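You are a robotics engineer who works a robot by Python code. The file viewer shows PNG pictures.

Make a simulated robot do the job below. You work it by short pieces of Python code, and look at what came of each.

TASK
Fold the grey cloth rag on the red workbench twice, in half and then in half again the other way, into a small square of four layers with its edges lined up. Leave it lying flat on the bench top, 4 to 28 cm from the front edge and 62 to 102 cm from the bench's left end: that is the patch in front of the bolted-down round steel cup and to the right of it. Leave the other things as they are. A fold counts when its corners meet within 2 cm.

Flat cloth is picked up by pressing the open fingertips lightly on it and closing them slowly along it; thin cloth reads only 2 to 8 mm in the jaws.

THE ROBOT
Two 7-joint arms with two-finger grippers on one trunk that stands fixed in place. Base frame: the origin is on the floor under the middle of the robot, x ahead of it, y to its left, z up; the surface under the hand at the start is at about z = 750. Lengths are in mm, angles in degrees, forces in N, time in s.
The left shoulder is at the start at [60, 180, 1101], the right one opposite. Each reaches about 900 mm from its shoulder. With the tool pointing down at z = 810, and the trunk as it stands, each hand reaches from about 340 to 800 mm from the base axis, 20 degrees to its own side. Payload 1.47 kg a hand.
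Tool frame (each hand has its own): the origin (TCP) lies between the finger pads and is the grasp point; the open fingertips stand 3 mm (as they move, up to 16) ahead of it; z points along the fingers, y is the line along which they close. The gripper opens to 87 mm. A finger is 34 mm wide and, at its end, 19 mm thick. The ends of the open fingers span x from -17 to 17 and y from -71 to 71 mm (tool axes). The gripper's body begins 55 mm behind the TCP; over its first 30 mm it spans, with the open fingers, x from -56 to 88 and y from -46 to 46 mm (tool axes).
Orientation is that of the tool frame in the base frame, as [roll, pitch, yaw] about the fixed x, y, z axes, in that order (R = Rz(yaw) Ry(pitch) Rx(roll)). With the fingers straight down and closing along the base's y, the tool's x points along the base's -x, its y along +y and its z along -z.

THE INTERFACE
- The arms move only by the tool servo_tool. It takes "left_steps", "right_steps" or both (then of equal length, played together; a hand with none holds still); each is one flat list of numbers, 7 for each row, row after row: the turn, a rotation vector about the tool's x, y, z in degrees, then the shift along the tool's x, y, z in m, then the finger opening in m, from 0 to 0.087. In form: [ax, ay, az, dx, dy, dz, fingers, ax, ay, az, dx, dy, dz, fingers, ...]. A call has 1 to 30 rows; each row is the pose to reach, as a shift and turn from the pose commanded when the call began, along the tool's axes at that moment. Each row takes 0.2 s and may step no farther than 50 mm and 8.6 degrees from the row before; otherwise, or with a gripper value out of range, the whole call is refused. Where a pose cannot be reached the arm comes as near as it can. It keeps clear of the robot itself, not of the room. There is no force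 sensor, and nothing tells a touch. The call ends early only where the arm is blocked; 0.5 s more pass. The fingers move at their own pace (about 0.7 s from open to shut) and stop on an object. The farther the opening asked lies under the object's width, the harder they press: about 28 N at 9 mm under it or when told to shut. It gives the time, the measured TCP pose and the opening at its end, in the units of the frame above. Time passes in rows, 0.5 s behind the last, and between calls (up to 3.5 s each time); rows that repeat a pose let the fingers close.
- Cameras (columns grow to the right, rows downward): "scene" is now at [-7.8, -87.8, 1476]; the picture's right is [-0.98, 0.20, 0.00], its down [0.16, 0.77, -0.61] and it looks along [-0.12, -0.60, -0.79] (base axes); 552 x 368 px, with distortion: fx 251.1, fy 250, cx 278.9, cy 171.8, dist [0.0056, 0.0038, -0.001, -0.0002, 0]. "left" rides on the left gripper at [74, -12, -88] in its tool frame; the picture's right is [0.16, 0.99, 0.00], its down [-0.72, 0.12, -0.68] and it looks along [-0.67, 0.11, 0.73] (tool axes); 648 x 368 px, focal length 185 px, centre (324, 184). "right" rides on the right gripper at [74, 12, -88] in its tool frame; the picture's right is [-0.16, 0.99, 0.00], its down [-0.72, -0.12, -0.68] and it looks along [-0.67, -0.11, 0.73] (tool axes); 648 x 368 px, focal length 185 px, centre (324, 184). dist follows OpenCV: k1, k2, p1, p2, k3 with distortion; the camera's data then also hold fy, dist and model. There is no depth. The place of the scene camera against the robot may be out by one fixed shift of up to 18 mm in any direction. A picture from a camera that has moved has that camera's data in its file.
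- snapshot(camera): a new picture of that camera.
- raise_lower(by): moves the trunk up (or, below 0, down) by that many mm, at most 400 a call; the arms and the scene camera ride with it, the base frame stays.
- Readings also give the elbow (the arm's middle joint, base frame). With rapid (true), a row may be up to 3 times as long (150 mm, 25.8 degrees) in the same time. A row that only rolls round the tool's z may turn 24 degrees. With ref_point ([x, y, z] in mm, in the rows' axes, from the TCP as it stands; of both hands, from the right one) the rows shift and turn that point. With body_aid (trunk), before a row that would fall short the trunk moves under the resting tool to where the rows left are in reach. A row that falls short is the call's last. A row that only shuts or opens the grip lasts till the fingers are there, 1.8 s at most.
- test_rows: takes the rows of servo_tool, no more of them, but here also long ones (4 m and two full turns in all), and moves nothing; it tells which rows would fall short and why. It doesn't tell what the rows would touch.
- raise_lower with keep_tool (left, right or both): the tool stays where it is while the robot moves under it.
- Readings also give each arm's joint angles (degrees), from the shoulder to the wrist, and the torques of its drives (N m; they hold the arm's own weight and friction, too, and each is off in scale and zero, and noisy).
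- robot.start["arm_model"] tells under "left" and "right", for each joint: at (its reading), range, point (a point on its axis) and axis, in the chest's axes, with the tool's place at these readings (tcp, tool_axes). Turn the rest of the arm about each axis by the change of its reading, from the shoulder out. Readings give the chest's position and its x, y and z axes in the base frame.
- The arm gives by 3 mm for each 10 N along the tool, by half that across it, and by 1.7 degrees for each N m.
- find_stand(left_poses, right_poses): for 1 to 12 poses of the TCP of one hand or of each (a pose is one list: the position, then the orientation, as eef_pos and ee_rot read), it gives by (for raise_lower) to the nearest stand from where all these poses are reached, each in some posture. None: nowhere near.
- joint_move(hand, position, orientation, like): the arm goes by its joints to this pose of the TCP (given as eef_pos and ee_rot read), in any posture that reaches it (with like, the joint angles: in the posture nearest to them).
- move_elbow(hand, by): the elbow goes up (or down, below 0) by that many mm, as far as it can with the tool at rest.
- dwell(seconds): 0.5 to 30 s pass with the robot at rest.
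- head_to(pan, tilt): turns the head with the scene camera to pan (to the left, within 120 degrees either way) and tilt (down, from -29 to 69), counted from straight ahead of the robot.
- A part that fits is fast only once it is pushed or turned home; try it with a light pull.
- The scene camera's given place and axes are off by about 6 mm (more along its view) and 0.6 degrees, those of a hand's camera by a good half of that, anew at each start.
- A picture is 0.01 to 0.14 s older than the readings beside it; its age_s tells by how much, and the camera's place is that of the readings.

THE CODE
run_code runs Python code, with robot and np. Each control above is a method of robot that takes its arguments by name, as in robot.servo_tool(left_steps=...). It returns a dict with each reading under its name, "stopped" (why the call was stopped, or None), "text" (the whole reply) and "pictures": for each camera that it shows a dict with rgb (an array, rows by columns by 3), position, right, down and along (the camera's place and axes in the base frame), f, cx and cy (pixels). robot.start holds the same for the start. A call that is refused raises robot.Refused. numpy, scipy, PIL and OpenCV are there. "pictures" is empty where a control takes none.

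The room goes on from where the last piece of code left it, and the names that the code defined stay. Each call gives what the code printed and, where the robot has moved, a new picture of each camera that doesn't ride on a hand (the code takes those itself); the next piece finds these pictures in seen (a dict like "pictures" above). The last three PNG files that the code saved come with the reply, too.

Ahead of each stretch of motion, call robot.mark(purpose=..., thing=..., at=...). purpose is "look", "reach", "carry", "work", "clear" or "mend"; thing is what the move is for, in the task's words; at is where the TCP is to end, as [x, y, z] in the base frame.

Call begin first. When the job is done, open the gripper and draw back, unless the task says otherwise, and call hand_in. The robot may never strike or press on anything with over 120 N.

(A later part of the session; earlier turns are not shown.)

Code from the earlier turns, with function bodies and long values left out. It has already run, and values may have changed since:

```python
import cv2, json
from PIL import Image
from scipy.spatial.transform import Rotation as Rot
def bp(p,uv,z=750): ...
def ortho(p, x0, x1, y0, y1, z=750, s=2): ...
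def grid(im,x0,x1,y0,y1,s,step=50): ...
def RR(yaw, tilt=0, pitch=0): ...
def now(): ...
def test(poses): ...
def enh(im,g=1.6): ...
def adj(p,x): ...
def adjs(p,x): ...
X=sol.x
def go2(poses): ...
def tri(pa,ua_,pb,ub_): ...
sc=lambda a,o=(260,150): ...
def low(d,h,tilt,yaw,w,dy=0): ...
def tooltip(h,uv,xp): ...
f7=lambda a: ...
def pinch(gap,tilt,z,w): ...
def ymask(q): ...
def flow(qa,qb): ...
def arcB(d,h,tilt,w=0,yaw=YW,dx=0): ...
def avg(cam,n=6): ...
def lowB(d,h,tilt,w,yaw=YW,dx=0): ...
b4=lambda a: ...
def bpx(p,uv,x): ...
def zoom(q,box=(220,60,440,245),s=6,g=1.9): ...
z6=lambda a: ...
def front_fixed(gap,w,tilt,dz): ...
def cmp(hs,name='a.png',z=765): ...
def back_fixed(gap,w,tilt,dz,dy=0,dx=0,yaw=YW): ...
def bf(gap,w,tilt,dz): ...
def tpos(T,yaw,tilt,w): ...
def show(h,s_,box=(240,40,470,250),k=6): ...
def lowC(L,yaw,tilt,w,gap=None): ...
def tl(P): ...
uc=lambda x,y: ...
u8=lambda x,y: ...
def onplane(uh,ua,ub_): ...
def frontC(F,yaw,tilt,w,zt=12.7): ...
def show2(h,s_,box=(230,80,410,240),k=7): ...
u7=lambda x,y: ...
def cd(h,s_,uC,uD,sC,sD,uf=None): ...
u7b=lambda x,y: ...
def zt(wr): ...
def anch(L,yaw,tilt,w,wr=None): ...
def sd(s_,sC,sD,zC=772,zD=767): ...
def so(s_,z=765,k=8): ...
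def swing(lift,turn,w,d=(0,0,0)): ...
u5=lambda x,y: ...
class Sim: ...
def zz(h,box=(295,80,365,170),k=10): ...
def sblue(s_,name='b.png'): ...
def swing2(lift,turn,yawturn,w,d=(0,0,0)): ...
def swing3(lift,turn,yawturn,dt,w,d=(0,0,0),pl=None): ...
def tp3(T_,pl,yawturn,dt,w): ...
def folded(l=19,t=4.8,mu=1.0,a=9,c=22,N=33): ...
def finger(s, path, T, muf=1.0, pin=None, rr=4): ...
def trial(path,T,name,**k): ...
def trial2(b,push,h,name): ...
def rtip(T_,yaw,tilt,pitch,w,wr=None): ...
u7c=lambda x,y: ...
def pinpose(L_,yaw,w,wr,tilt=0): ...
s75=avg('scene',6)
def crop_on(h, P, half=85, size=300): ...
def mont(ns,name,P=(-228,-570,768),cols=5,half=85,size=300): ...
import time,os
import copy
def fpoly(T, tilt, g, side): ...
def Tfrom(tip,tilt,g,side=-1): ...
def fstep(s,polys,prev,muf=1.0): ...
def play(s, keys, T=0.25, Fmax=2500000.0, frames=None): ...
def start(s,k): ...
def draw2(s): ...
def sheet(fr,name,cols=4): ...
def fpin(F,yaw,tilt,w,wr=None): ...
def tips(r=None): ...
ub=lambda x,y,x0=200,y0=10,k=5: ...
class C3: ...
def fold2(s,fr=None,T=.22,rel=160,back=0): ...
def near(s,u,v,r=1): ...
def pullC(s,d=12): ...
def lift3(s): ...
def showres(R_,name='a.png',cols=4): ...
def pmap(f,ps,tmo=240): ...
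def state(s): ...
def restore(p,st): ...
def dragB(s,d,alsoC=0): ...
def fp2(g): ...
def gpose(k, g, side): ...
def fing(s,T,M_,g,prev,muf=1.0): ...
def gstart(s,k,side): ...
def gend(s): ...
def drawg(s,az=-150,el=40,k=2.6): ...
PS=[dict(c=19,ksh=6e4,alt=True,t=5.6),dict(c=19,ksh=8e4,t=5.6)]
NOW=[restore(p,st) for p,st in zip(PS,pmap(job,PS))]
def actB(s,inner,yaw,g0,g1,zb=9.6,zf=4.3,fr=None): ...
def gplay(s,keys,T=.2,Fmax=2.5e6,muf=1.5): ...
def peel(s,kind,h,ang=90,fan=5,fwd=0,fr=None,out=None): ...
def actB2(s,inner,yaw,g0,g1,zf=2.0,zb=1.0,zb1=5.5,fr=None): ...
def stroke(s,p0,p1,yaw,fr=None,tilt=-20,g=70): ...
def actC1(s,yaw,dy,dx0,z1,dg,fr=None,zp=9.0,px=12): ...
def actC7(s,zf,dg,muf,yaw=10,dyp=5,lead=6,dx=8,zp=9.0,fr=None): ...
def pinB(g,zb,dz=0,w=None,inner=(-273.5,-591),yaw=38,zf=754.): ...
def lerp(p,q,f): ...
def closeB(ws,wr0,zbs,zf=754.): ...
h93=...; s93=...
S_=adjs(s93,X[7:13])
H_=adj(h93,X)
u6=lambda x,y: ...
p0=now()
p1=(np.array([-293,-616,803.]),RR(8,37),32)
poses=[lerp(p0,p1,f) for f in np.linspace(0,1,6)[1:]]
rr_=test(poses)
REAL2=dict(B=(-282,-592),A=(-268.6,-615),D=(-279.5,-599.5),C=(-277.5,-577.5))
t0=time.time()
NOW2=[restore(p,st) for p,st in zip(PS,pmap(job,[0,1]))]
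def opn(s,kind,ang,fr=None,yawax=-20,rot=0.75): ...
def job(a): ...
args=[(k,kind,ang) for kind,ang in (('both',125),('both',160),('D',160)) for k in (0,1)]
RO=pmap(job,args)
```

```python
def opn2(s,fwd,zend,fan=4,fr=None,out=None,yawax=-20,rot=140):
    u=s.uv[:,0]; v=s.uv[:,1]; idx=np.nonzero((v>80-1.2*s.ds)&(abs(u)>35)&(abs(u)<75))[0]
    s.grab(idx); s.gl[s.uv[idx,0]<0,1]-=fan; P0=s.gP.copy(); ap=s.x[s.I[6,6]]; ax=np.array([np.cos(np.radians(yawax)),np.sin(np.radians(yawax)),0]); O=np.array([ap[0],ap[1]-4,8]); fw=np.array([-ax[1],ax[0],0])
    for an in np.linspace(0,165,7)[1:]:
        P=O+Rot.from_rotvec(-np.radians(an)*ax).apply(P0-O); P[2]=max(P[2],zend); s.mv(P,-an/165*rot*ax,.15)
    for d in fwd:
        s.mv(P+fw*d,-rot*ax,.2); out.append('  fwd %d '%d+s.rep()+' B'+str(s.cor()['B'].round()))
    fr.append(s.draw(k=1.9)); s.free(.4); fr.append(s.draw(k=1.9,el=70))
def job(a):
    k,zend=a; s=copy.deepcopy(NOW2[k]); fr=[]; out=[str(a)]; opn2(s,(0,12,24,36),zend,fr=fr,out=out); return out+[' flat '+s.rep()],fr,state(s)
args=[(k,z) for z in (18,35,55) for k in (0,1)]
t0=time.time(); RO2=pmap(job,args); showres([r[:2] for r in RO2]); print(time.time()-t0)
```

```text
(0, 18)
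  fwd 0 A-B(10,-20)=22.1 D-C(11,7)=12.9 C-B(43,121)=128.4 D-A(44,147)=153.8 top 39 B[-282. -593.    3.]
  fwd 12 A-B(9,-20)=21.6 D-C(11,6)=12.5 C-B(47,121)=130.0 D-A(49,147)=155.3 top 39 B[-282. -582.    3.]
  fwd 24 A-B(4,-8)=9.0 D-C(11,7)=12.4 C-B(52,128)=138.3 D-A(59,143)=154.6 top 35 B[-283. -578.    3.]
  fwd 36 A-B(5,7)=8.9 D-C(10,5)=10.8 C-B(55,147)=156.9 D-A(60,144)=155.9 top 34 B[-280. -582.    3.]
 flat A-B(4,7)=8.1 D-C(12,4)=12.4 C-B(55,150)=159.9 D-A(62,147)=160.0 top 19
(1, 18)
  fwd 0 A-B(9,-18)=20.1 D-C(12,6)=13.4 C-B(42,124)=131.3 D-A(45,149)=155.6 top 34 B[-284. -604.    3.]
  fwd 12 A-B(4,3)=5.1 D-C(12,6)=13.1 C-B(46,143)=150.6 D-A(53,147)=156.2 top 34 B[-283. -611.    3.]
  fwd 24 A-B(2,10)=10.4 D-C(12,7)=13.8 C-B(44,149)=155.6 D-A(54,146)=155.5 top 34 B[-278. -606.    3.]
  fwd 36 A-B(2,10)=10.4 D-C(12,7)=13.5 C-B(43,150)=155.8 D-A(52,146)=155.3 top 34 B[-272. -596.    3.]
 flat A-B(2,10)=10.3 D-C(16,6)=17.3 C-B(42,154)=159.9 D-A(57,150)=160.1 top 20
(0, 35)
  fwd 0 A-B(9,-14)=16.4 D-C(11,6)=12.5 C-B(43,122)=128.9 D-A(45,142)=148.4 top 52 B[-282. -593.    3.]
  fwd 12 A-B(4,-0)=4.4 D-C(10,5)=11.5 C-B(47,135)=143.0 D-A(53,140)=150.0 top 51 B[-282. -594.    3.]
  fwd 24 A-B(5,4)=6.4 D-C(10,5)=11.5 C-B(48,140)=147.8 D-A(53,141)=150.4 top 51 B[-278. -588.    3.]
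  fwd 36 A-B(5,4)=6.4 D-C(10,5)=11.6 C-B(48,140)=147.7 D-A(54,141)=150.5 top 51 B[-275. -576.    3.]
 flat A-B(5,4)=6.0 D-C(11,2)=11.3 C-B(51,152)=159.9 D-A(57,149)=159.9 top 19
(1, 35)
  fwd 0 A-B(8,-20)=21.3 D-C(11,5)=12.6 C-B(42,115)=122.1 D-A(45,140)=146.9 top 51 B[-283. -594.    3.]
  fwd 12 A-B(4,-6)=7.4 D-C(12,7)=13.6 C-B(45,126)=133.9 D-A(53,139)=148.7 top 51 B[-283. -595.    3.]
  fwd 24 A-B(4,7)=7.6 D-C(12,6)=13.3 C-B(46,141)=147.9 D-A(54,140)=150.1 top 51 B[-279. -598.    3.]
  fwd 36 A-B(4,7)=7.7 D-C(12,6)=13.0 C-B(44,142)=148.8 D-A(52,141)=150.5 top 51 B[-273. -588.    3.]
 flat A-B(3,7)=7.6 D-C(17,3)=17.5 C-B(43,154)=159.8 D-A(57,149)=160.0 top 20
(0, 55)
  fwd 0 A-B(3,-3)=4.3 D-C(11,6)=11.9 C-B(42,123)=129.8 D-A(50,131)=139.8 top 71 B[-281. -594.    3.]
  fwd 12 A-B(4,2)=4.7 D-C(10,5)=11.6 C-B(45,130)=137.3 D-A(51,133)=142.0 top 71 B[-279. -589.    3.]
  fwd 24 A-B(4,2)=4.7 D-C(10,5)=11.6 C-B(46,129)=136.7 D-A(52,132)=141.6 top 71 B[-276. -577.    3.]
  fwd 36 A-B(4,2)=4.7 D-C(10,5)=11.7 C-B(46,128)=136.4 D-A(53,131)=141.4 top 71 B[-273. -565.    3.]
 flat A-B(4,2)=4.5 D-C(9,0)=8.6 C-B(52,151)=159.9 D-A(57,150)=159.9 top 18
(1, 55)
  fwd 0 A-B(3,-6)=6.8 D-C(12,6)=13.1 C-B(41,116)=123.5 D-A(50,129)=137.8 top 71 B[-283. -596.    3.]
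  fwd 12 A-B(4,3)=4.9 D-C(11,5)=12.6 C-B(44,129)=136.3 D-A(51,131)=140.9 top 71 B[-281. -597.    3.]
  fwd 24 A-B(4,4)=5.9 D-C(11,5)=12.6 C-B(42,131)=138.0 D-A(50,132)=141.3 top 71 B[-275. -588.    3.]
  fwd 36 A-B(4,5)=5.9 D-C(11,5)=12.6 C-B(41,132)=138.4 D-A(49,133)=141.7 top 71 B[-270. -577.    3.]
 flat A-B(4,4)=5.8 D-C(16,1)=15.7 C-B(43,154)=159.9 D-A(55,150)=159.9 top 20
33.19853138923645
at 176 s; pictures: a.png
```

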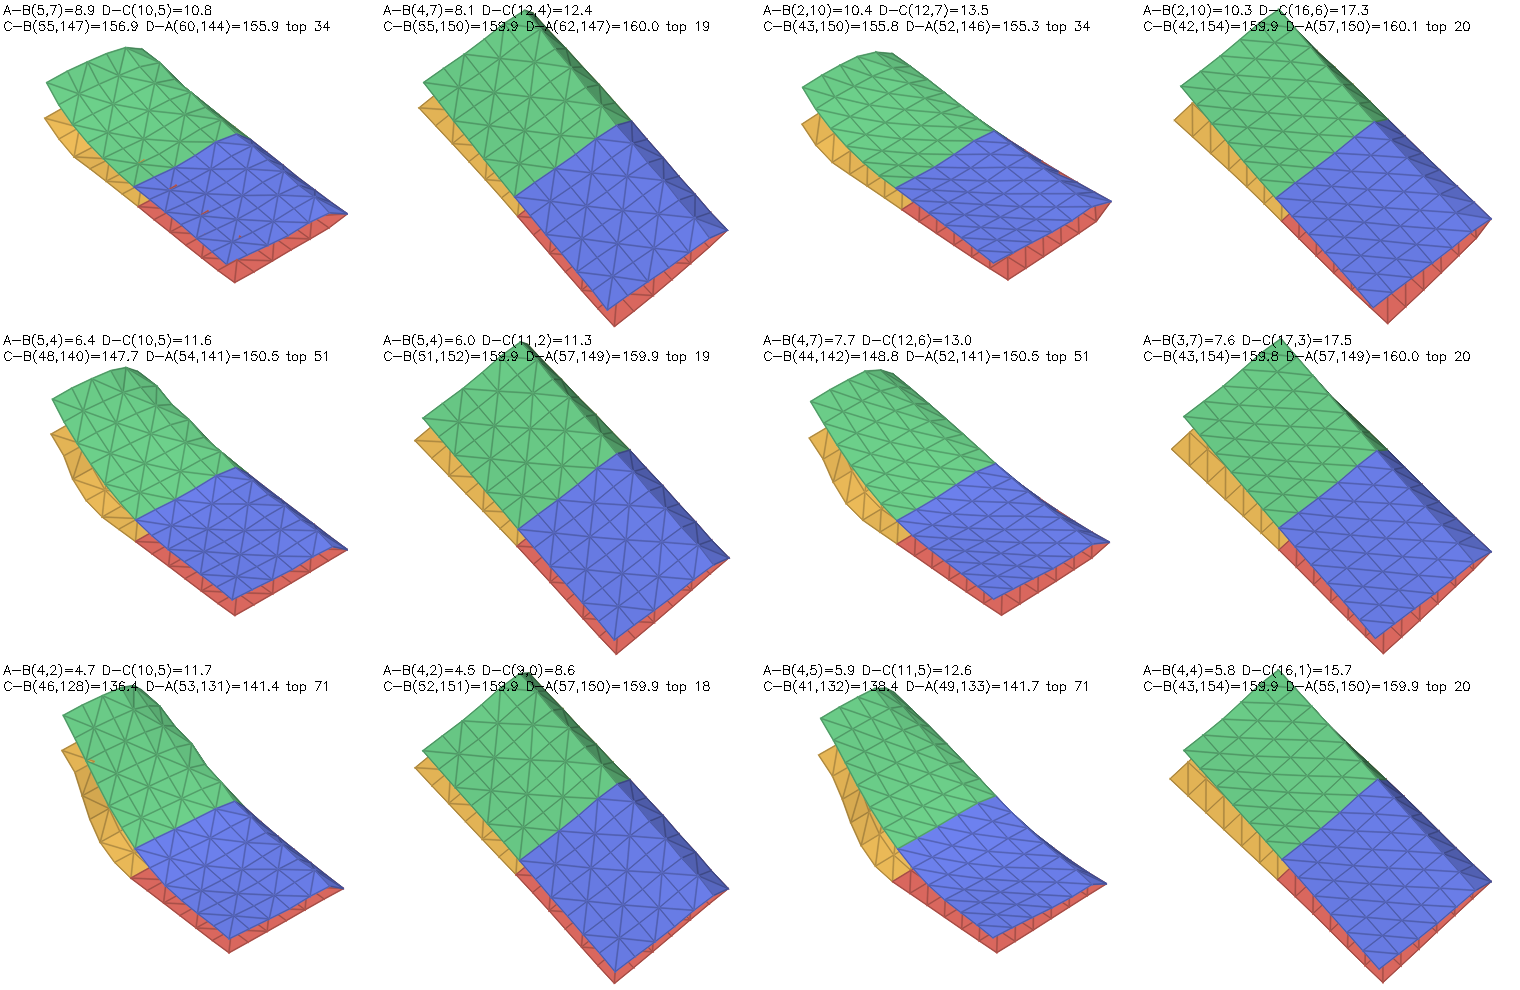

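```python
AX=np.array([np.cos(np.radians(-20)),np.sin(np.radians(-20)),0]); FW=np.array([-AX[1],AX[0],0])
def abd(s): c=s.cor(); return np.linalg.norm((c['A']-c['B'])[:2])
def open_to(s,tgt,fan=4,rot=140,zend=38):
    u=s.uv[:,0]; v=s.uv[:,1]; idx=np.nonzero((v>80-1.2*s.ds)&(abs(u)>35)&(abs(u)<75))[0]
    s.grab(idx); s.gl[s.uv[idx,0]<0,1]-=fan; P0=s.gP.copy(); ap=s.x[s.I[6,6]]; O=np.array([ap[0],ap[1]-4,8]); path=[]
    for an in np.linspace(0,140,6)[1:]:
        P=O+Rot.from_rotvec(-np.radians(an)*AX).apply(P0-O); path.append((P,-an/140*rot*AX)); s.mv(*path[-1],.15)
    P=P.copy(); P[2]=zend
    for i in range(25):
        if abd(s)<=tgt: break
        P=P+FW*2; s.mv(P,-rot*AX,.06)
    return P0,path
def refold(s,fan,fr=None,rel=160,zrel=24):
    u=s.uv[:,0]; v=s.uv[:,1]; idx=np.nonzero((v>80-1.2*s.ds)&(abs(u)>30)&(abs(u)<70))[0]
    c=s.cor(); f=((c['C']+c['D'])-(c['A']+c['B']))*[1,1,0]; f/=np.linalg.norm(f); ax=np.array([f[1],-f[0],0])
    s.grab(idx); s.gl[s.uv[idx,0]>0]-=fan*f; P0=s.gP.copy(); P1=s.x[np.nonzero((v<-80+1.2*s.ds)&(abs(u)>30)&(abs(u)<70))[0]].mean(0)+2*f; R_=(P0-P1)/2; O=(P0+P1)/2
    for an in np.linspace(0,180,7)[1:]:
        a=np.radians(an); P=O+R_*np.cos(a); P[2]=P0[2]+55*np.sin(a)+(zrel-P0[2])*an/180; s.mv(P,an/180*rel*ax,.2)
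    s.free(.3)
def job(a):
    k,mode,tgt=a; s=copy.deepcopy(NOW2[k]); fr=[]; out=[str(a)]; P0,path=open_to(s,tgt); out.append(' open '+s.rep())
    if mode=='same':
        sh=(s.cor()['B']-NOW2[k].cor()['B'])*[1,1,0]
        for P,rv in path[::-1]: s.mv(P+sh,rv,.15)
        s.mv(P0+sh-10*FW+[3,0,3],-12*AX,.2); s.free(.3)
    else:
        s.free(.35); out.append(' flat '+s.rep()); refold(s,mode)
    out.append(' closed '+s.rep()); fr.append(s.draw()); st=state(copy.deepcopy(s))
    actC7(s,19.5,16,1.5,yaw=-5); out.append(' dragC '+s.rep()); fr.append(s.draw()); return out,fr,st
args=[(k,m,t) for m,t in (('same',16),(5,14),(12,14)) for k in (0,1)]
t0=time.time(); RO3=pmap(job,args); showres([r[:2] for r in RO3]); print(time.time()-t0)
```

```text
(0, 'same', 16)
 open A-B(9,-13)=15.9 D-C(11,6)=12.1 C-B(43,122)=129.4 D-A(45,141)=148.2 top 54
 closed A-B(5,-14)=14.5 D-C(2,-20)=20.4 C-B(6,8)=10.3 D-A(4,2)=4.3 top 45
 dragC A-B(4,-14)=14.4 D-C(1,-19)=18.6 C-B(7,7)=9.9 D-A(5,2)=4.9 top 45
(1, 'same', 16)
 open A-B(6,-12)=13.5 D-C(12,6)=12.9 C-B(43,121)=128.5 D-A(48,139)=147.1 top 54
 closed A-B(4,-12)=12.9 D-C(3,-20)=20.5 C-B(10,9)=13.4 D-A(9,1)=8.6 top 49
 dragC A-B(3,-12)=12.5 D-C(1,-17)=16.7 C-B(10,5)=11.6 D-A(9,1)=8.6 top 49
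(0, 5, 14)
 open A-B(7,-11)=13.1 D-C(11,6)=12.2 C-B(44,124)=131.1 D-A(47,141)=148.2 top 54
 flat A-B(7,-10)=12.5 D-C(-4,-6)=7.7 C-B(59,149)=159.9 D-A(47,153)=160.1 top 19
 closed A-B(8,-22)=23.1 D-C(0,-15)=14.6 C-B(5,10)=10.7 D-A(-3,17)=16.9 top 42
 dragC A-B(6,-22)=23.1 D-C(-1,-13)=12.8 C-B(6,9)=10.3 D-A(-2,18)=18.2 top 42
(1, 5, 14)
 open A-B(6,-12)=13.5 D-C(12,6)=12.9 C-B(43,121)=128.5 D-A(48,139)=147.1 top 54
 flat A-B(6,-11)=12.8 D-C(-2,-8)=8.0 C-B(61,148)=159.8 D-A(52,151)=160.2 top 18
 closed A-B(7,-22)=22.7 D-C(2,-16)=16.4 C-B(7,7)=9.4 D-A(1,12)=12.1 top 42
 dragC A-B(6,-22)=22.7 D-C(1,-14)=14.1 C-B(7,5)=8.3 D-A(2,13)=12.8 top 42
(0, 12, 14)
 open A-B(7,-11)=13.1 D-C(11,6)=12.2 C-B(44,124)=131.1 D-A(47,141)=148.2 top 54
 flat A-B(7,-10)=12.5 D-C(-4,-6)=7.7 C-B(59,149)=159.9 D-A(47,153)=160.1 top 19
 closed A-B(23,-35)=41.9 D-C(-1,-6)=5.6 C-B(12,8)=14.3 D-A(-12,37)=39.1 top 43
 dragC A-B(17,-41)=44.9 D-C(-1,-16)=15.9 C-B(16,14)=21.6 D-A(-2,40)=39.7 top 41
(1, 12, 14)
 open A-B(6,-12)=13.5 D-C(12,6)=12.9 C-B(43,121)=128.5 D-A(48,139)=147.1 top 54
 flat A-B(6,-11)=12.8 D-C(-2,-8)=8.0 C-B(61,148)=159.8 D-A(52,151)=160.2 top 18
 closed A-B(19,-31)=36.6 D-C(-1,-15)=14.6 C-B(15,13)=19.8 D-A(-5,30)=30.1 top 52
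 dragC A-B(15,-33)=36.4 D-C(0,-19)=19.4 C-B(15,16)=21.3 D-A(-0,29)=29.2 top 51
88.64510178565979
at 176 s; pictures: a.png
```

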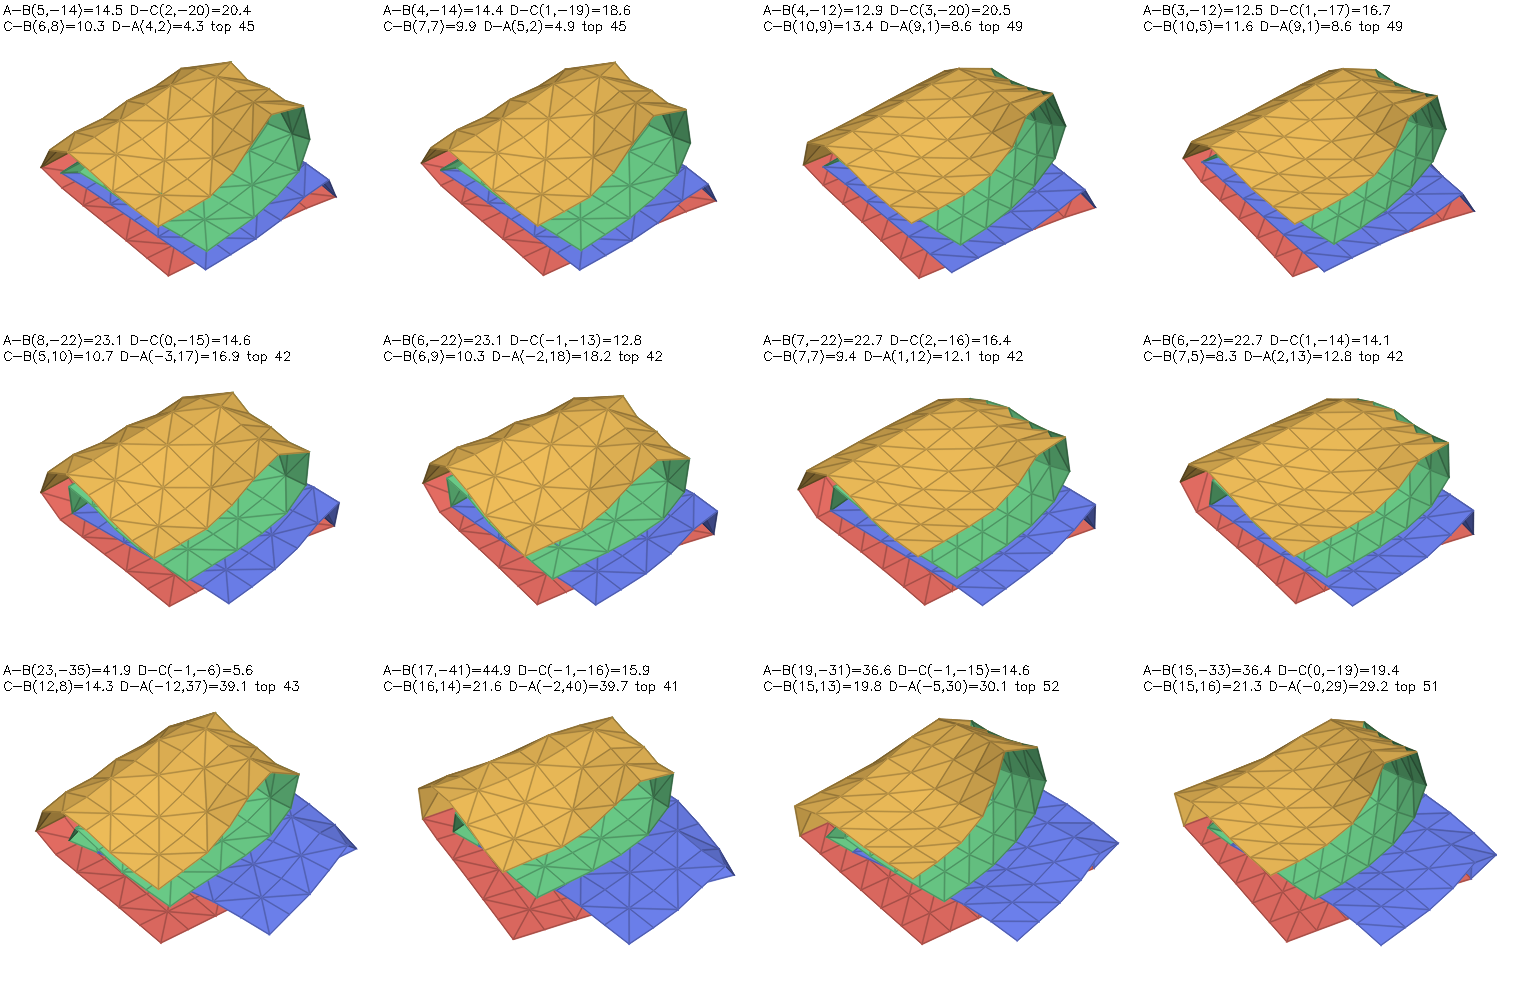

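```python
def job(a):
    k,fan,tgt=a; s=copy.deepcopy(NOW2[k]); out=[str(a)]; P0,path=open_to(s,tgt,fan); out.append(' open '+s.rep())
    sh=(s.cor()['B']-NOW2[k].cor()['B'])*[1,1,0]
    for P,rv in path[::-1]: s.mv(P+sh,rv,.15)
    s.mv(P0+sh-10*FW+[3,0,8],-25*AX,.2); s.free(.3); out.append(' closed '+s.rep()); return out,[]
t0=time.time(); showres(pmap(job,[(k,f,15) for f in (8,13,18) for k in (0,1)])); print(time.time()-t0)
YW=-19; bk=np.array([np.sin(np.radians(YW)),-np.cos(np.radians(YW))])
def pinchF(s,zp=18.5,tend=-5,lead=20,fr=None,xin=17):
    c=s.cor(); ex=np.array([np.cos(np.radians(YW)),np.sin(np.radians(YW))]); F=c['C'][:2]+xin*ex-lead*bk
    e0=(s.x[s.I[-3:,-1],:2]-F)@bk; e0=e0.max()+2.8
    key=lambda g,zb,dz=0:(*F,zp+dz,YW,np.degrees(np.arctan2(zp-zb,g+5)),np.hypot(g+5,zp-zb)-5)
    gstart(s,key(e0+4,7,25),-1); gplay(s,[key(e0+4,7)],.15); gplay(s,[key(e0-2,7.5),key(e0-7,11.5),key(e0-13,15.5),key(e0-20,18.5)],.1)
    if fr is not None: fr.append(drawg(s,-190,10))
    gplay(s,[(*F,zp,YW,tend,16),(*F,zp,YW,tend,5)],.15,Fmax=1.5e6)
    if fr is not None: fr.append(drawg(s,-190,10))
    return F
def job(a):
    s=copy.deepcopy(NOW2[a[0]]); fr=[]; F=pinchF(s,*a[1:],fr=fr); gplay(s,[(*F,45,YW,-10,5),(*(F-25*bk),75,YW,-20,5)],.2,Fmax=1.5e6); fr.append(drawg(s,-190,10)); gplay(s,[(*(F-60*bk),70,YW,-40,5)],.25,Fmax=1.5e6); fr.append(drawg(s,-190,10))
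    return [str(a)+' g %.1f '%s.g_+s.rep()],fr
showres(pmap(job,[(k,zp,-5,20) for zp in (17,20.5) for k in (0,1)])); print(time.time()-t0)
```

```text
(0, 8, 15)
 open A-B(7,-11)=12.7 D-C(8,3)=8.9 C-B(46,126)=134.5 D-A(48,140)=148.3 top 54
 closed A-B(3,-11)=11.6 D-C(2,-18)=18.4 C-B(8,6)=9.9 D-A(7,-1)=6.9 top 45
(1, 8, 15)
 open A-B(6,-13)=14.1 D-C(9,4)=10.2 C-B(45,122)=130.2 D-A(49,139)=147.0 top 54
 closed A-B(3,-13)=13.6 D-C(2,-17)=17.3 C-B(11,5)=11.5 D-A(9,1)=9.2 top 48
(0, 13, 15)
 open A-B(8,-12)=14.6 D-C(5,0)=5.3 C-B(48,128)=136.7 D-A(46,141)=147.8 top 55
 closed A-B(3,-13)=13.0 D-C(1,-17)=16.6 C-B(8,3)=8.8 D-A(6,-1)=6.3 top 45
(1, 13, 15)
 open A-B(6,-13)=14.5 D-C(6,1)=6.4 C-B(48,124)=133.2 D-A(49,138)=146.4 top 54
 closed A-B(3,-14)=14.0 D-C(1,-16)=15.8 C-B(11,2)=11.5 D-A(9,-0)=9.3 top 47
(0, 18, 15)
 open A-B(5,-14)=14.6 D-C(-16,12)=19.9 C-B(68,114)=133.2 D-A(48,141)=148.4 top 54
 closed A-B(3,-14)=14.8 D-C(1,-19)=18.9 C-B(8,2)=8.0 D-A(6,-3)=6.8 top 44
(1, 18, 15)
 open A-B(5,-21)=21.4 D-C(-20,5)=20.9 C-B(78,106)=131.3 D-A(53,132)=142.1 top 55
 closed A-B(5,-22)=22.4 D-C(-22,-31)=38.6 C-B(33,11)=35.0 D-A(6,1)=6.2 top 45
45.441601037979126
(0, 17, -5, 20) g 16.0 A-B(5,-15)=16.2 D-C(5,-19)=19.9 C-B(30,103)=107.3 D-A(30,99)=103.5 top 100
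(1, 17, -5, 20) g 13.3 A-B(2,-5)=5.9 D-C(2,-14)=14.6 C-B(38,105)=112.1 D-A(38,97)=103.7 top 94
(0, 20.5, -5, 20) g 8.4 A-B(10,-22)=24.1 D-C(7,-7)=10.3 C-B(28,87)=91.0 D-A(25,101)=104.6 top 91
(1, 20.5, -5, 20) g 10.0 A-B(6,-20)=21.0 D-C(8,-5)=9.7 C-B(32,87)=92.1 D-A(34,101)=107.0 top 89
82.61053037643433
at 176 s; pictures: a.png
```

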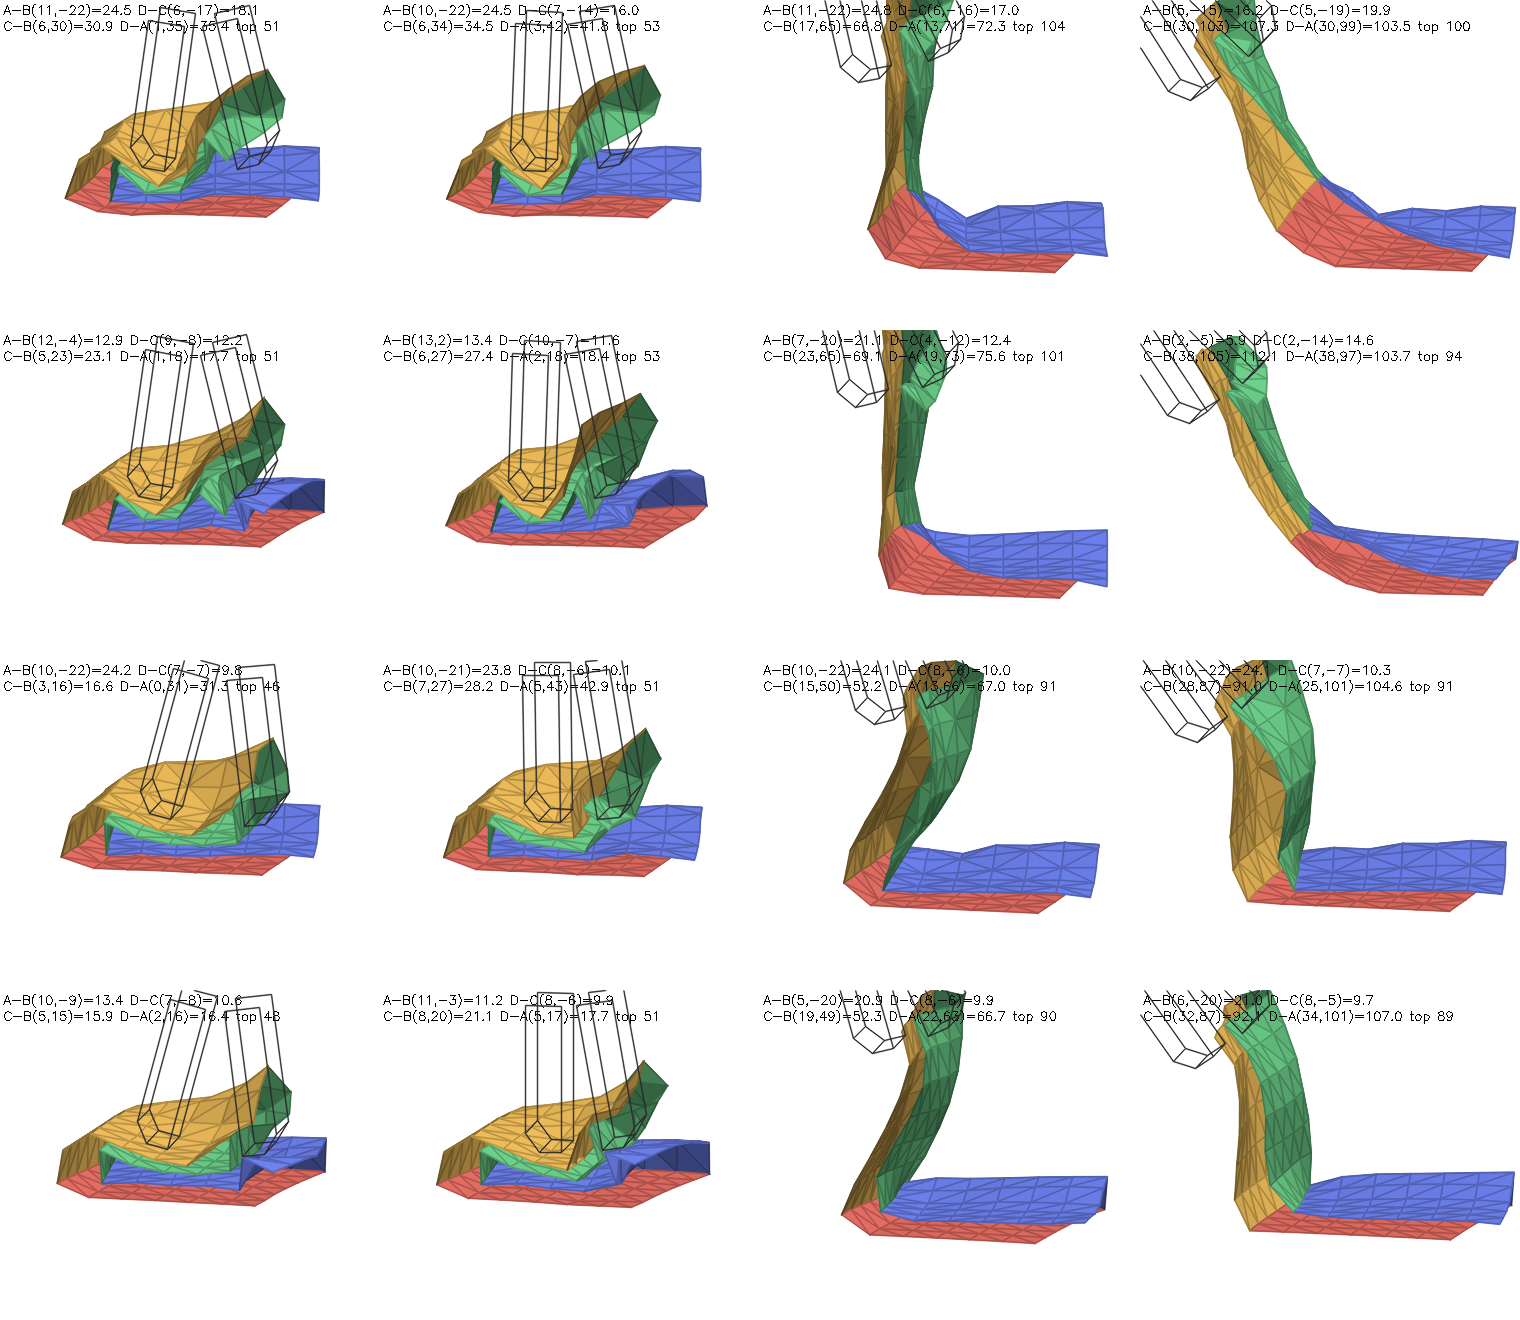

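```python
def switch(s,side):
    T,M_,_=s.prev; P,_=fp2(s.g_); p=T+M_@np.array([0,side*(P[0,0]-2.5),P[0,1]])-[0,0,2.5]; k=s.gk.copy(); k[:3]=p; k[5]=s.g_; s.gk=k; s.side=side; return p
def full(s,zp,tend,lead,tgt,back,fr,out):
    B0=s.cor()['B'].copy(); F=pinchF(s,zp,tend,lead); K=lambda d,z,t,sh=0:(*(F-d*bk+sh),z,YW,t,5); pl=lambda ks,T=.17:gplay(s,ks,T,Fmax=1.5e6)
    pl([K(3,42,-10),K(22,62,-20),K(45,62,-35),K(62,54,-48)]); d=62; lg=[]
    while abd(s)>tgt and d<125: d+=3; pl([K(d,54-(d-62)*.3,-50)],.06); lg.append('%d:%.0f'%(d,abd(s)))
    out.append(' open '+' '.join(lg)+' '+s.rep()); fr.append(drawg(s,-190,10))
    sh=(s.cor()['B']-B0)[:2]
    pl([K(45,60,-30,sh),K(18,62,0,sh),K(-5,52,28,sh),K(-back,33,52,sh)]); out.append(' down '+s.rep()); fr.append(drawg(s,-190,10))
    L=switch(s,1); Q=lambda d,dz,t,g:(*(L[:2]+d*bk),L[2]+dz,YW,t,g)
    pl([Q(1,-1,50,25),Q(4,-3,46,45)],.15); fr.append(drawg(s,-190,10)); pl([Q(12,-6,42,52),Q(24,-6,36,62),Q(40,5,32,70)],.13); gend(s)
    out.append(' end '+s.rep()); fr.append(s.draw())
def job(a):
    s=copy.deepcopy(NOW2[a[0]]); fr=[]; out=[str(a)]; full(s,*a[1:],fr,out); return out,fr,state(s)
t0=time.time(); RF=pmap(job,[(k,zp,-5,20,15.5,19) for zp in (17,19.5) for k in (0,1)],400); showres([r[:2] for r in RF]); print(time.time()-t0)
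```

```text
(0, 17, -5, 20, 15.5, 19)
 open 65:24 68:21 71:16 74:12 A-B(5,-11)=12.3 D-C(5,-21)=21.3 C-B(35,117)=121.6 D-A(34,107)=112.4 top 81
 down A-B(4,-11)=11.7 D-C(13,2)=12.8 C-B(-3,4)=5.5 D-A(5,17)=17.7 top 58
 end A-B(3,-11)=11.2 D-C(7,-31)=32.1 C-B(-6,17)=18.4 D-A(-3,-3)=4.2 top 46
(1, 17, -5, 20, 15.5, 19)
 open 65:13 A-B(4,-12)=12.7 D-C(2,-16)=16.2 C-B(39,110)=116.7 D-A(37,106)=112.6 top 77
 down A-B(3,-12)=12.6 D-C(9,8)=12.0 C-B(4,4)=5.8 D-A(10,25)=26.6 top 54
 end A-B(3,-12)=12.1 D-C(8,-24)=25.4 C-B(3,14)=14.9 D-A(9,2)=9.3 top 46
(0, 19.5, -5, 20, 15.5, 19)
 open 65:24 68:21 71:16 74:12 A-B(5,-11)=11.9 D-C(4,-21)=21.5 C-B(35,117)=122.3 D-A(35,107)=112.6 top 81
 down A-B(4,-11)=11.4 D-C(13,3)=12.8 C-B(-3,4)=4.9 D-A(5,17)=17.8 top 59
 end A-B(3,-11)=11.1 D-C(7,-32)=33.2 C-B(-5,18)=19.1 D-A(-2,-3)=3.9 top 46
(1, 19.5, -5, 20, 15.5, 19)
 open 65:16 68:12 A-B(4,-11)=11.9 D-C(3,-15)=15.6 C-B(40,113)=119.8 D-A(38,109)=115.3 top 74
 down A-B(3,-12)=12.4 D-C(9,7)=11.1 C-B(4,5)=6.8 D-A(9,24)=26.1 top 55
 end A-B(3,-12)=11.9 D-C(8,-24)=25.5 C-B(4,15)=15.2 D-A(9,2)=9.5 top 46
82.68194937705994
at 176 s; pictures: a.png
```

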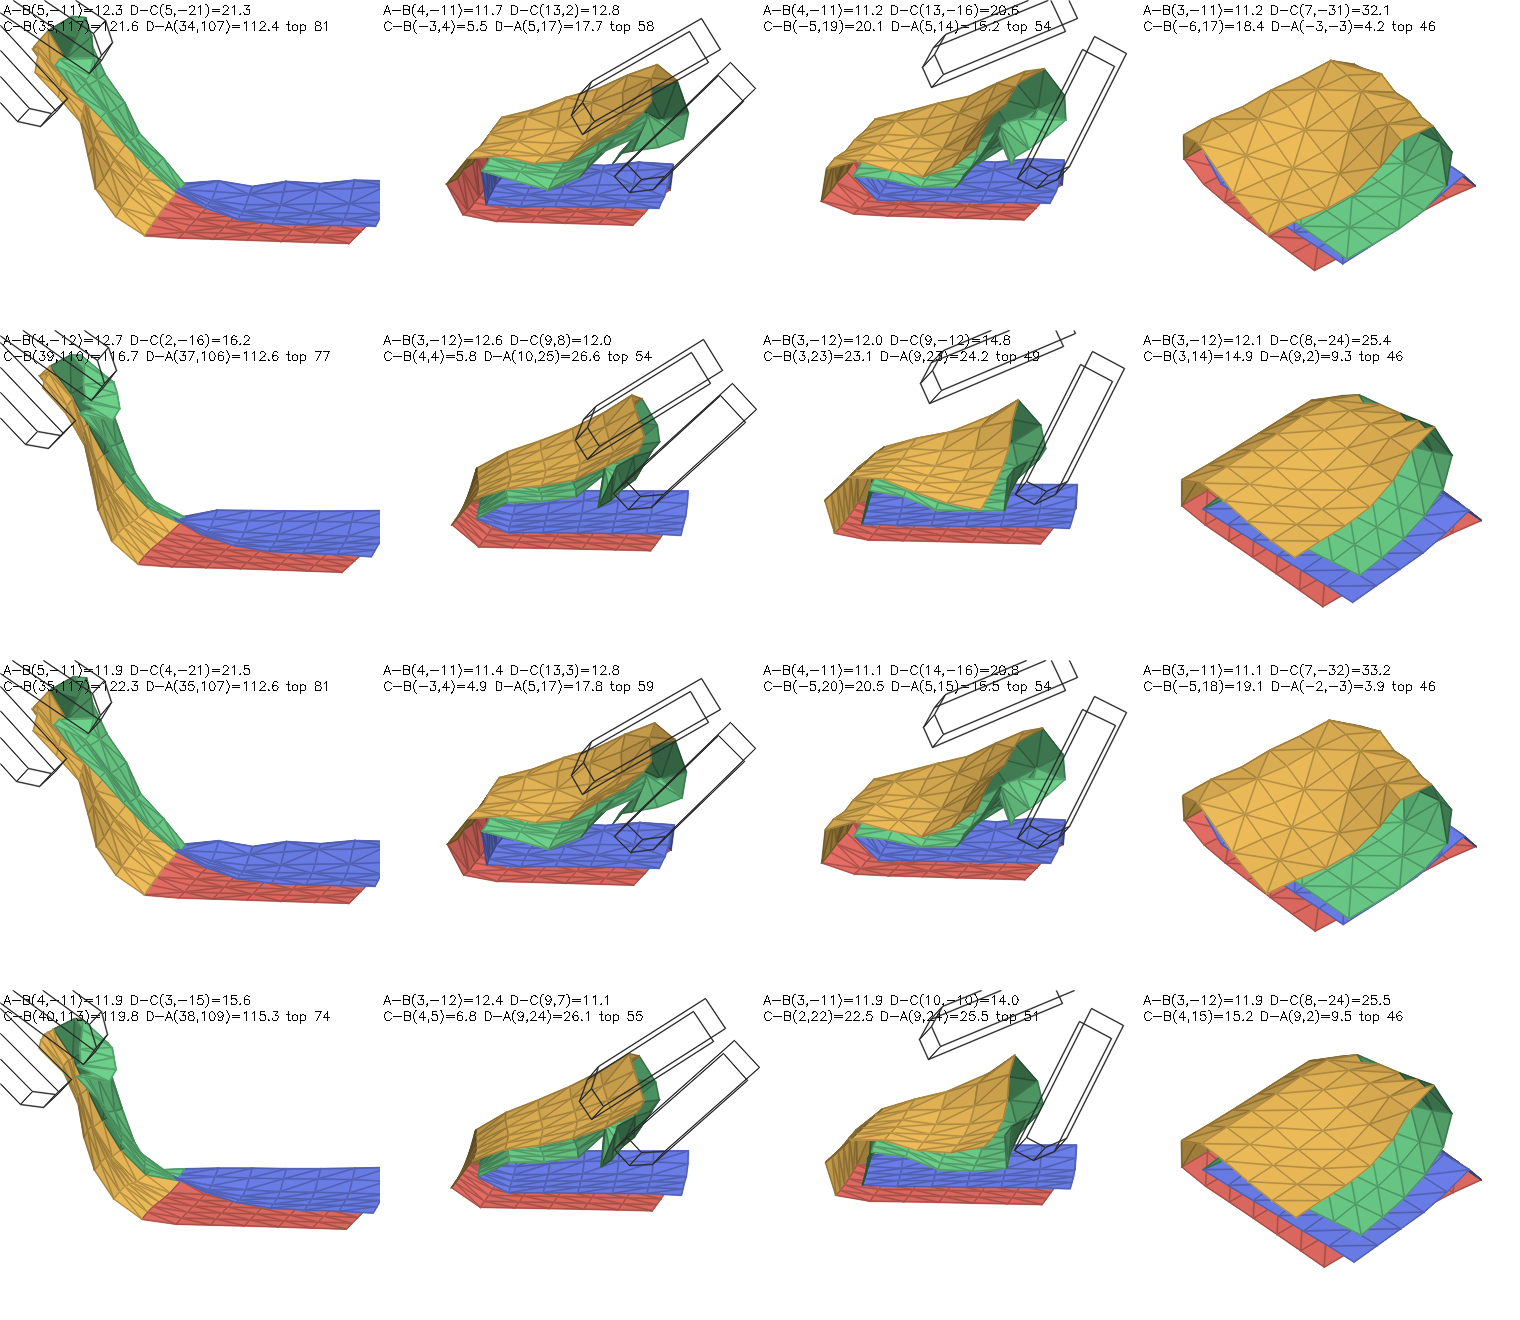

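```python
def full2(s,zp,tend,lead,tgt,back,side,fr,out,zrel=17.5):
    B0=s.cor()['B'].copy(); F=pinchF(s,zp,tend,lead); K=lambda d,z,t,sh=0,g=5:(*(F-d*bk+sh),z,YW,t,g); pl=lambda ks,T=.17:gplay(s,ks,T,Fmax=1.5e6)
    pl([K(3,42,-10),K(22,62,-20),K(45,62,-35),K(56,56,-45)]); d=56; lg=[]
    while abd(s)>tgt and d<125: d+=2; pl([K(d,56-(d-56)*.3,-48)],.06); lg.append('%d:%.0f'%(d,abd(s)))
    out.append(' open '+' '.join(lg)+' '+s.rep())
    sh=(s.cor()['B']-B0)[:2]; sh2=sh+side*np.array([-bk[1],bk[0]])
    pl([K(45,60,-30,sh),K(18,62,0,sh),K(-5,52,25,sh2),K(-back-3,34,40,sh2),K(-back,zrel,25,sh2)]); out.append(' down '+s.rep()); fr.append(drawg(s,-190,10))
    pl([K(-back,zrel,12,sh2,22),K(-back,zrel,7,sh2,36),K(-back,zrel,4,sh2,56)],.15); fr.append(drawg(s,-190,10)); out.append(' pinned '+s.rep())
    pl([K(-back,zrel+6,4,sh2,56),K(-back,zrel+30,4,sh2,56)],.13); gend(s)
    out.append(' end '+s.rep()); fr.append(s.draw()); st=state(copy.deepcopy(s))
    c=s.cor(); actC7(s,19.5,np.linalg.norm((c['C']-c['D'])[:2])-5,1.5,yaw=-5); out.append(' dragC '+s.rep()); fr.append(s.draw()); return st
def job(a):
    s=copy.deepcopy(NOW2[a[0]]); fr=[]; out=[str(a)]; st=full2(s,*a[1:],fr,out); return out,fr,st
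t0=time.time(); RF=pmap(job,[(k,zp,te,ld,17,14,3) for zp,te,ld in ((18,-5,18),(20.3,-10,16)) for k in (0,1)],400); showres([r[:2] for r in RF]); print(time.time()-t0)
```

```text
(0, 18, -5, 18, 17, 14, 3)
 open 58:25 60:25 62:25 64:25 66:25 68:25 70:24 72:23 74:21 76:17 78:15 A-B(6,-13)=14.6 D-C(5,-21)=21.5 C-B(35,115)=120.5 D-A(34,108)=113.0 top 79
 down A-B(4,-13)=13.3 D-C(11,-5)=12.3 C-B(1,9)=8.9 D-A(9,16)=18.4 top 50
 pinned A-B(4,-13)=13.1 D-C(3,-21)=21.2 C-B(2,3)=3.4 D-A(1,-5)=5.5 top 47
 end A-B(4,-12)=13.1 D-C(3,-22)=22.3 C-B(3,4)=5.1 D-A(2,-6)=6.3 top 46
 dragC A-B(3,-12)=12.7 D-C(5,-27)=28.0 C-B(1,13)=13.5 D-A(4,-2)=4.3 top 45
(1, 18, -5, 18, 17, 14, 3)
 open 58:21 60:21 62:20 64:19 66:18 68:16 A-B(6,-15)=16.3 D-C(4,-14)=14.5 C-B(37,109)=115.6 D-A(36,111)=116.4 top 75
 down A-B(6,-16)=16.5 D-C(9,1)=9.5 C-B(6,10)=11.9 D-A(10,27)=28.4 top 48
 pinned A-B(6,-16)=16.7 D-C(7,-17)=18.0 C-B(6,3)=6.8 D-A(7,2)=7.8 top 45
 end A-B(6,-16)=16.8 D-C(5,-17)=17.8 C-B(9,2)=8.8 D-A(8,1)=8.4 top 45
 dragC A-B(5,-16)=16.6 D-C(4,-17)=17.2 C-B(9,2)=8.8 D-A(8,1)=8.3 top 45
(0, 20.3, -10, 16, 17, 14, 3)
 open 58:25 60:25 62:25 64:25 66:25 68:25 70:25 72:25 74:25 76:24 78:24 80:22 82:19 84:16 A-B(7,-15)=16.2 D-C(4,-21)=21.2 C-B(36,117)=122.9 D-A(34,111)=116.3 top 74
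 down A-B(4,-13)=13.7 D-C(9,-5)=10.7 C-B(5,13)=14.0 D-A(11,21)=23.7 top 45
 pinned A-B(3,-14)=14.2 D-C(9,-8)=12.1 C-B(5,14)=14.6 D-A(11,20)=22.7 top 46
 end A-B(3,-14)=14.0 D-C(5,-26)=26.3 C-B(4,12)=12.4 D-A(6,-1)=5.8 top 45
 dragC A-B(2,-13)=13.7 D-C(2,-18)=17.6 C-B(6,4)=7.4 D-A(6,-0)=5.9 top 45
(1, 20.3, -10, 16, 17, 14, 3)
 open 58:20 60:20 62:20 64:20 66:20 68:20 70:20 72:20 74:20 76:20 78:20 80:20 82:20 84:20 86:20 88:20 90:20 92:19 94:18 96:17 98:15 A-B(6,-14)=15.4 D-C(10,-3)=10.5 C-B(42,126)=133.4 D-A(46,137)=144.9 top 59
 down A-B(4,-14)=14.5 D-C(8,-7)=11.1 C-B(6,10)=11.4 D-A(10,16)=19.0 top 46
 pinned A-B(5,-14)=14.7 D-C(5,-17)=17.6 C-B(5,8)=9.5 D-A(6,5)=8.1 top 45
 end A-B(5,-14)=14.9 D-C(4,-19)=19.6 C-B(8,7)=10.5 D-A(8,2)=7.8 top 46
 dragC A-B(4,-14)=14.6 D-C(3,-18)=17.8 C-B(9,5)=10.3 D-A(8,2)=8.0 top 46
133.36673593521118
at 176 s; pictures: a.png
```

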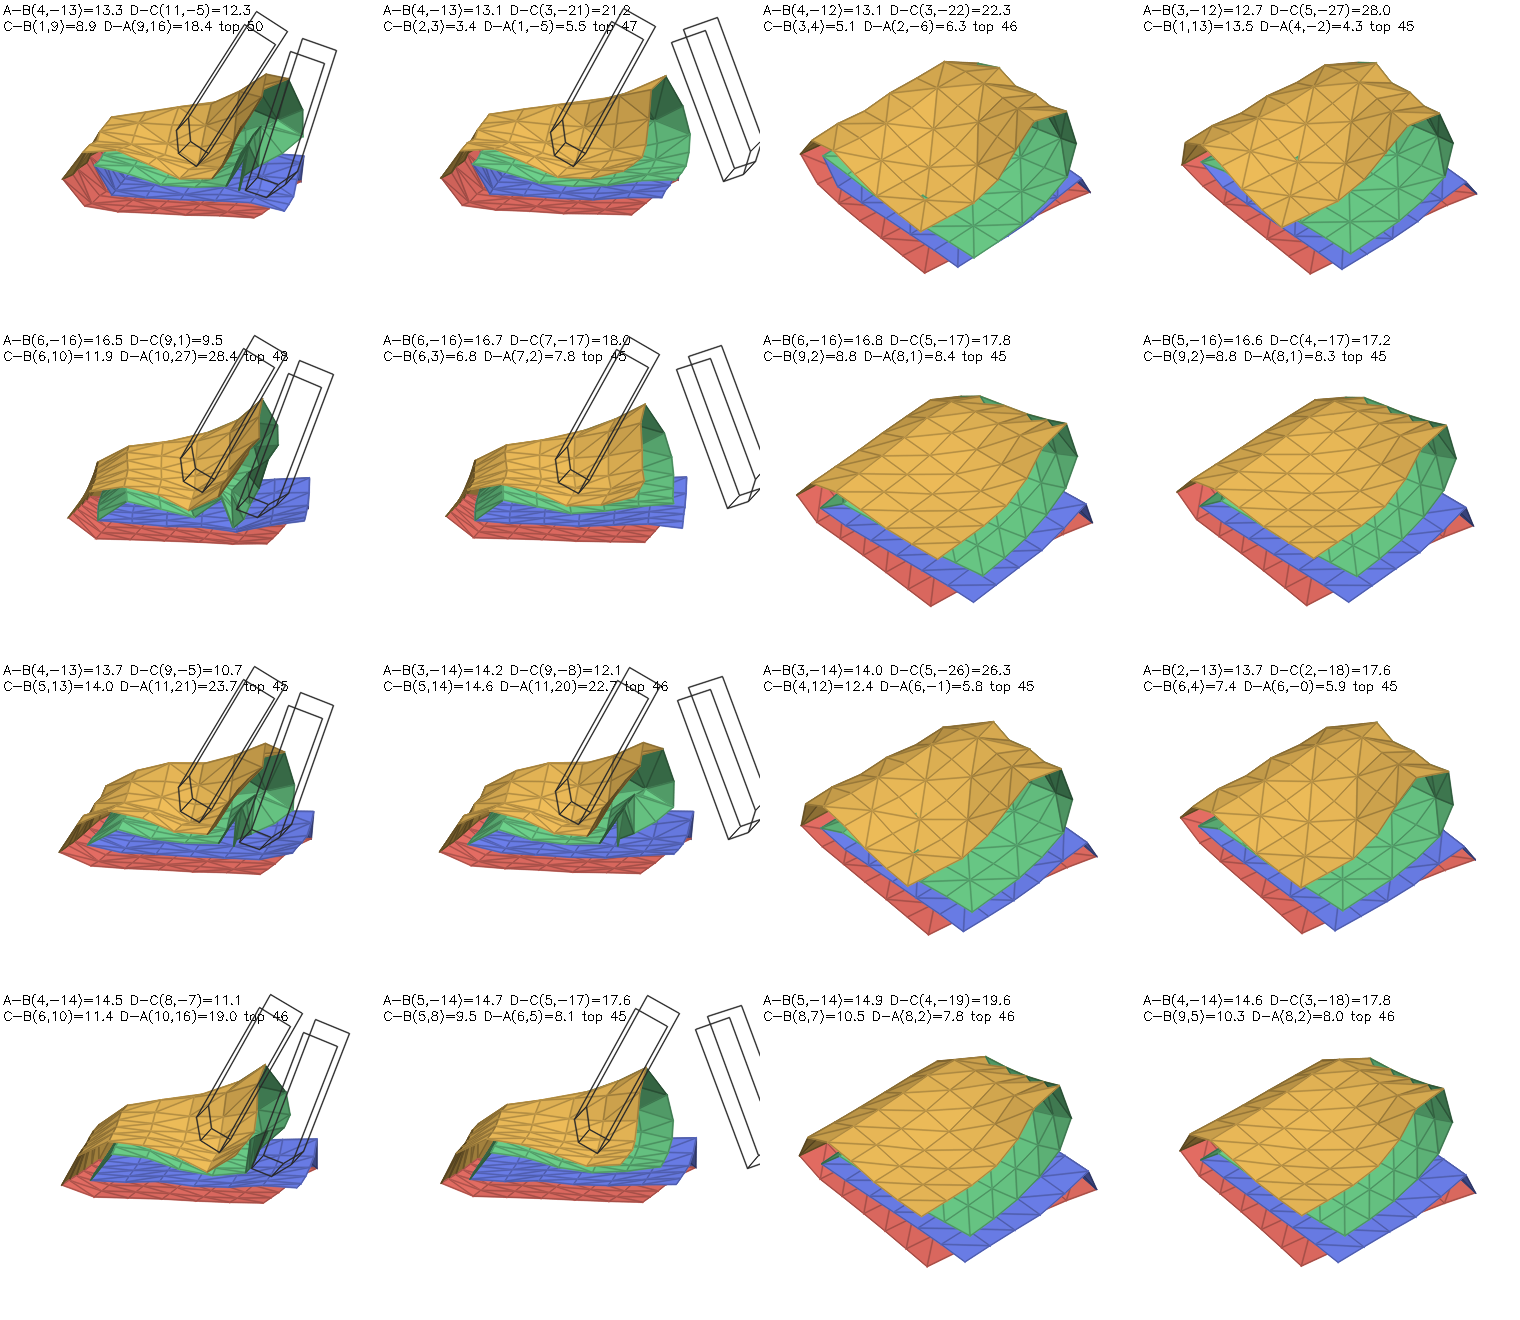

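```python
def fpin3(F,yaw,tilt,pitch,w,wr=None):
    wr=(w+1.3) if wr is None else wr
    R=RR(yaw,tilt,pitch); M_=R.as_matrix()
    return (np.array(F,float)-zt(wr)*M_[:,2]+0.6*wr*M_[:,1],R,w)
F1=np.array([-251.5,-569.5,771.])
def pk(e,zb,dz=0,w=None,pitch=7):
    g=np.hypot(e,F1[2]-zb); return fpin3(F1+[0,0,dz],-19,np.degrees(np.arctan2(F1[2]-zb,e)),pitch,(g/1.2-1.3) if w is None else w,g/1.2)
p0=now(); p1=pk(42,760.5,dz=30)
poses=[lerp(p0,p1,f) for f in np.linspace(0,1,7)[1:]]+[pk(42,760.5,dz=d) for d in (17,7,0)]
rr_=test(poses)
if 'every row is in reach' in rr_['text']:
    robot.mark(purpose='reach',thing='grey cloth rag',at=[float(v) for v in poses[-1][0].round()])
    r=go2(poses); tips()
    h95=avg('right',4); s95=avg('scene',4)
    show2(h95,s95,(220,50,420,220),6)
```

```text
every row is in reach
stopped None t 178.4 cmd [-261.3 -592.3  780.6] got [-261.7, -593.4, 779.7] [-165.9, -6.8, -20.5] w 36.1
  q [101.8, 58.5, -45.3, 78.4, 57.6, 68.1, 37.3] tau [4.94, -23.79, -5.35, -2.84, -0.42, 0.28, 0.08] elbow [-33.0, -530.3, 1149.1] chest [29.4, -1.0, 1099.0]
front tip [-252.  -570.6  770.1] back tip [-265.5 -610.4  759.6]
at 178 s; pictures: scene, b.png, c.png
```

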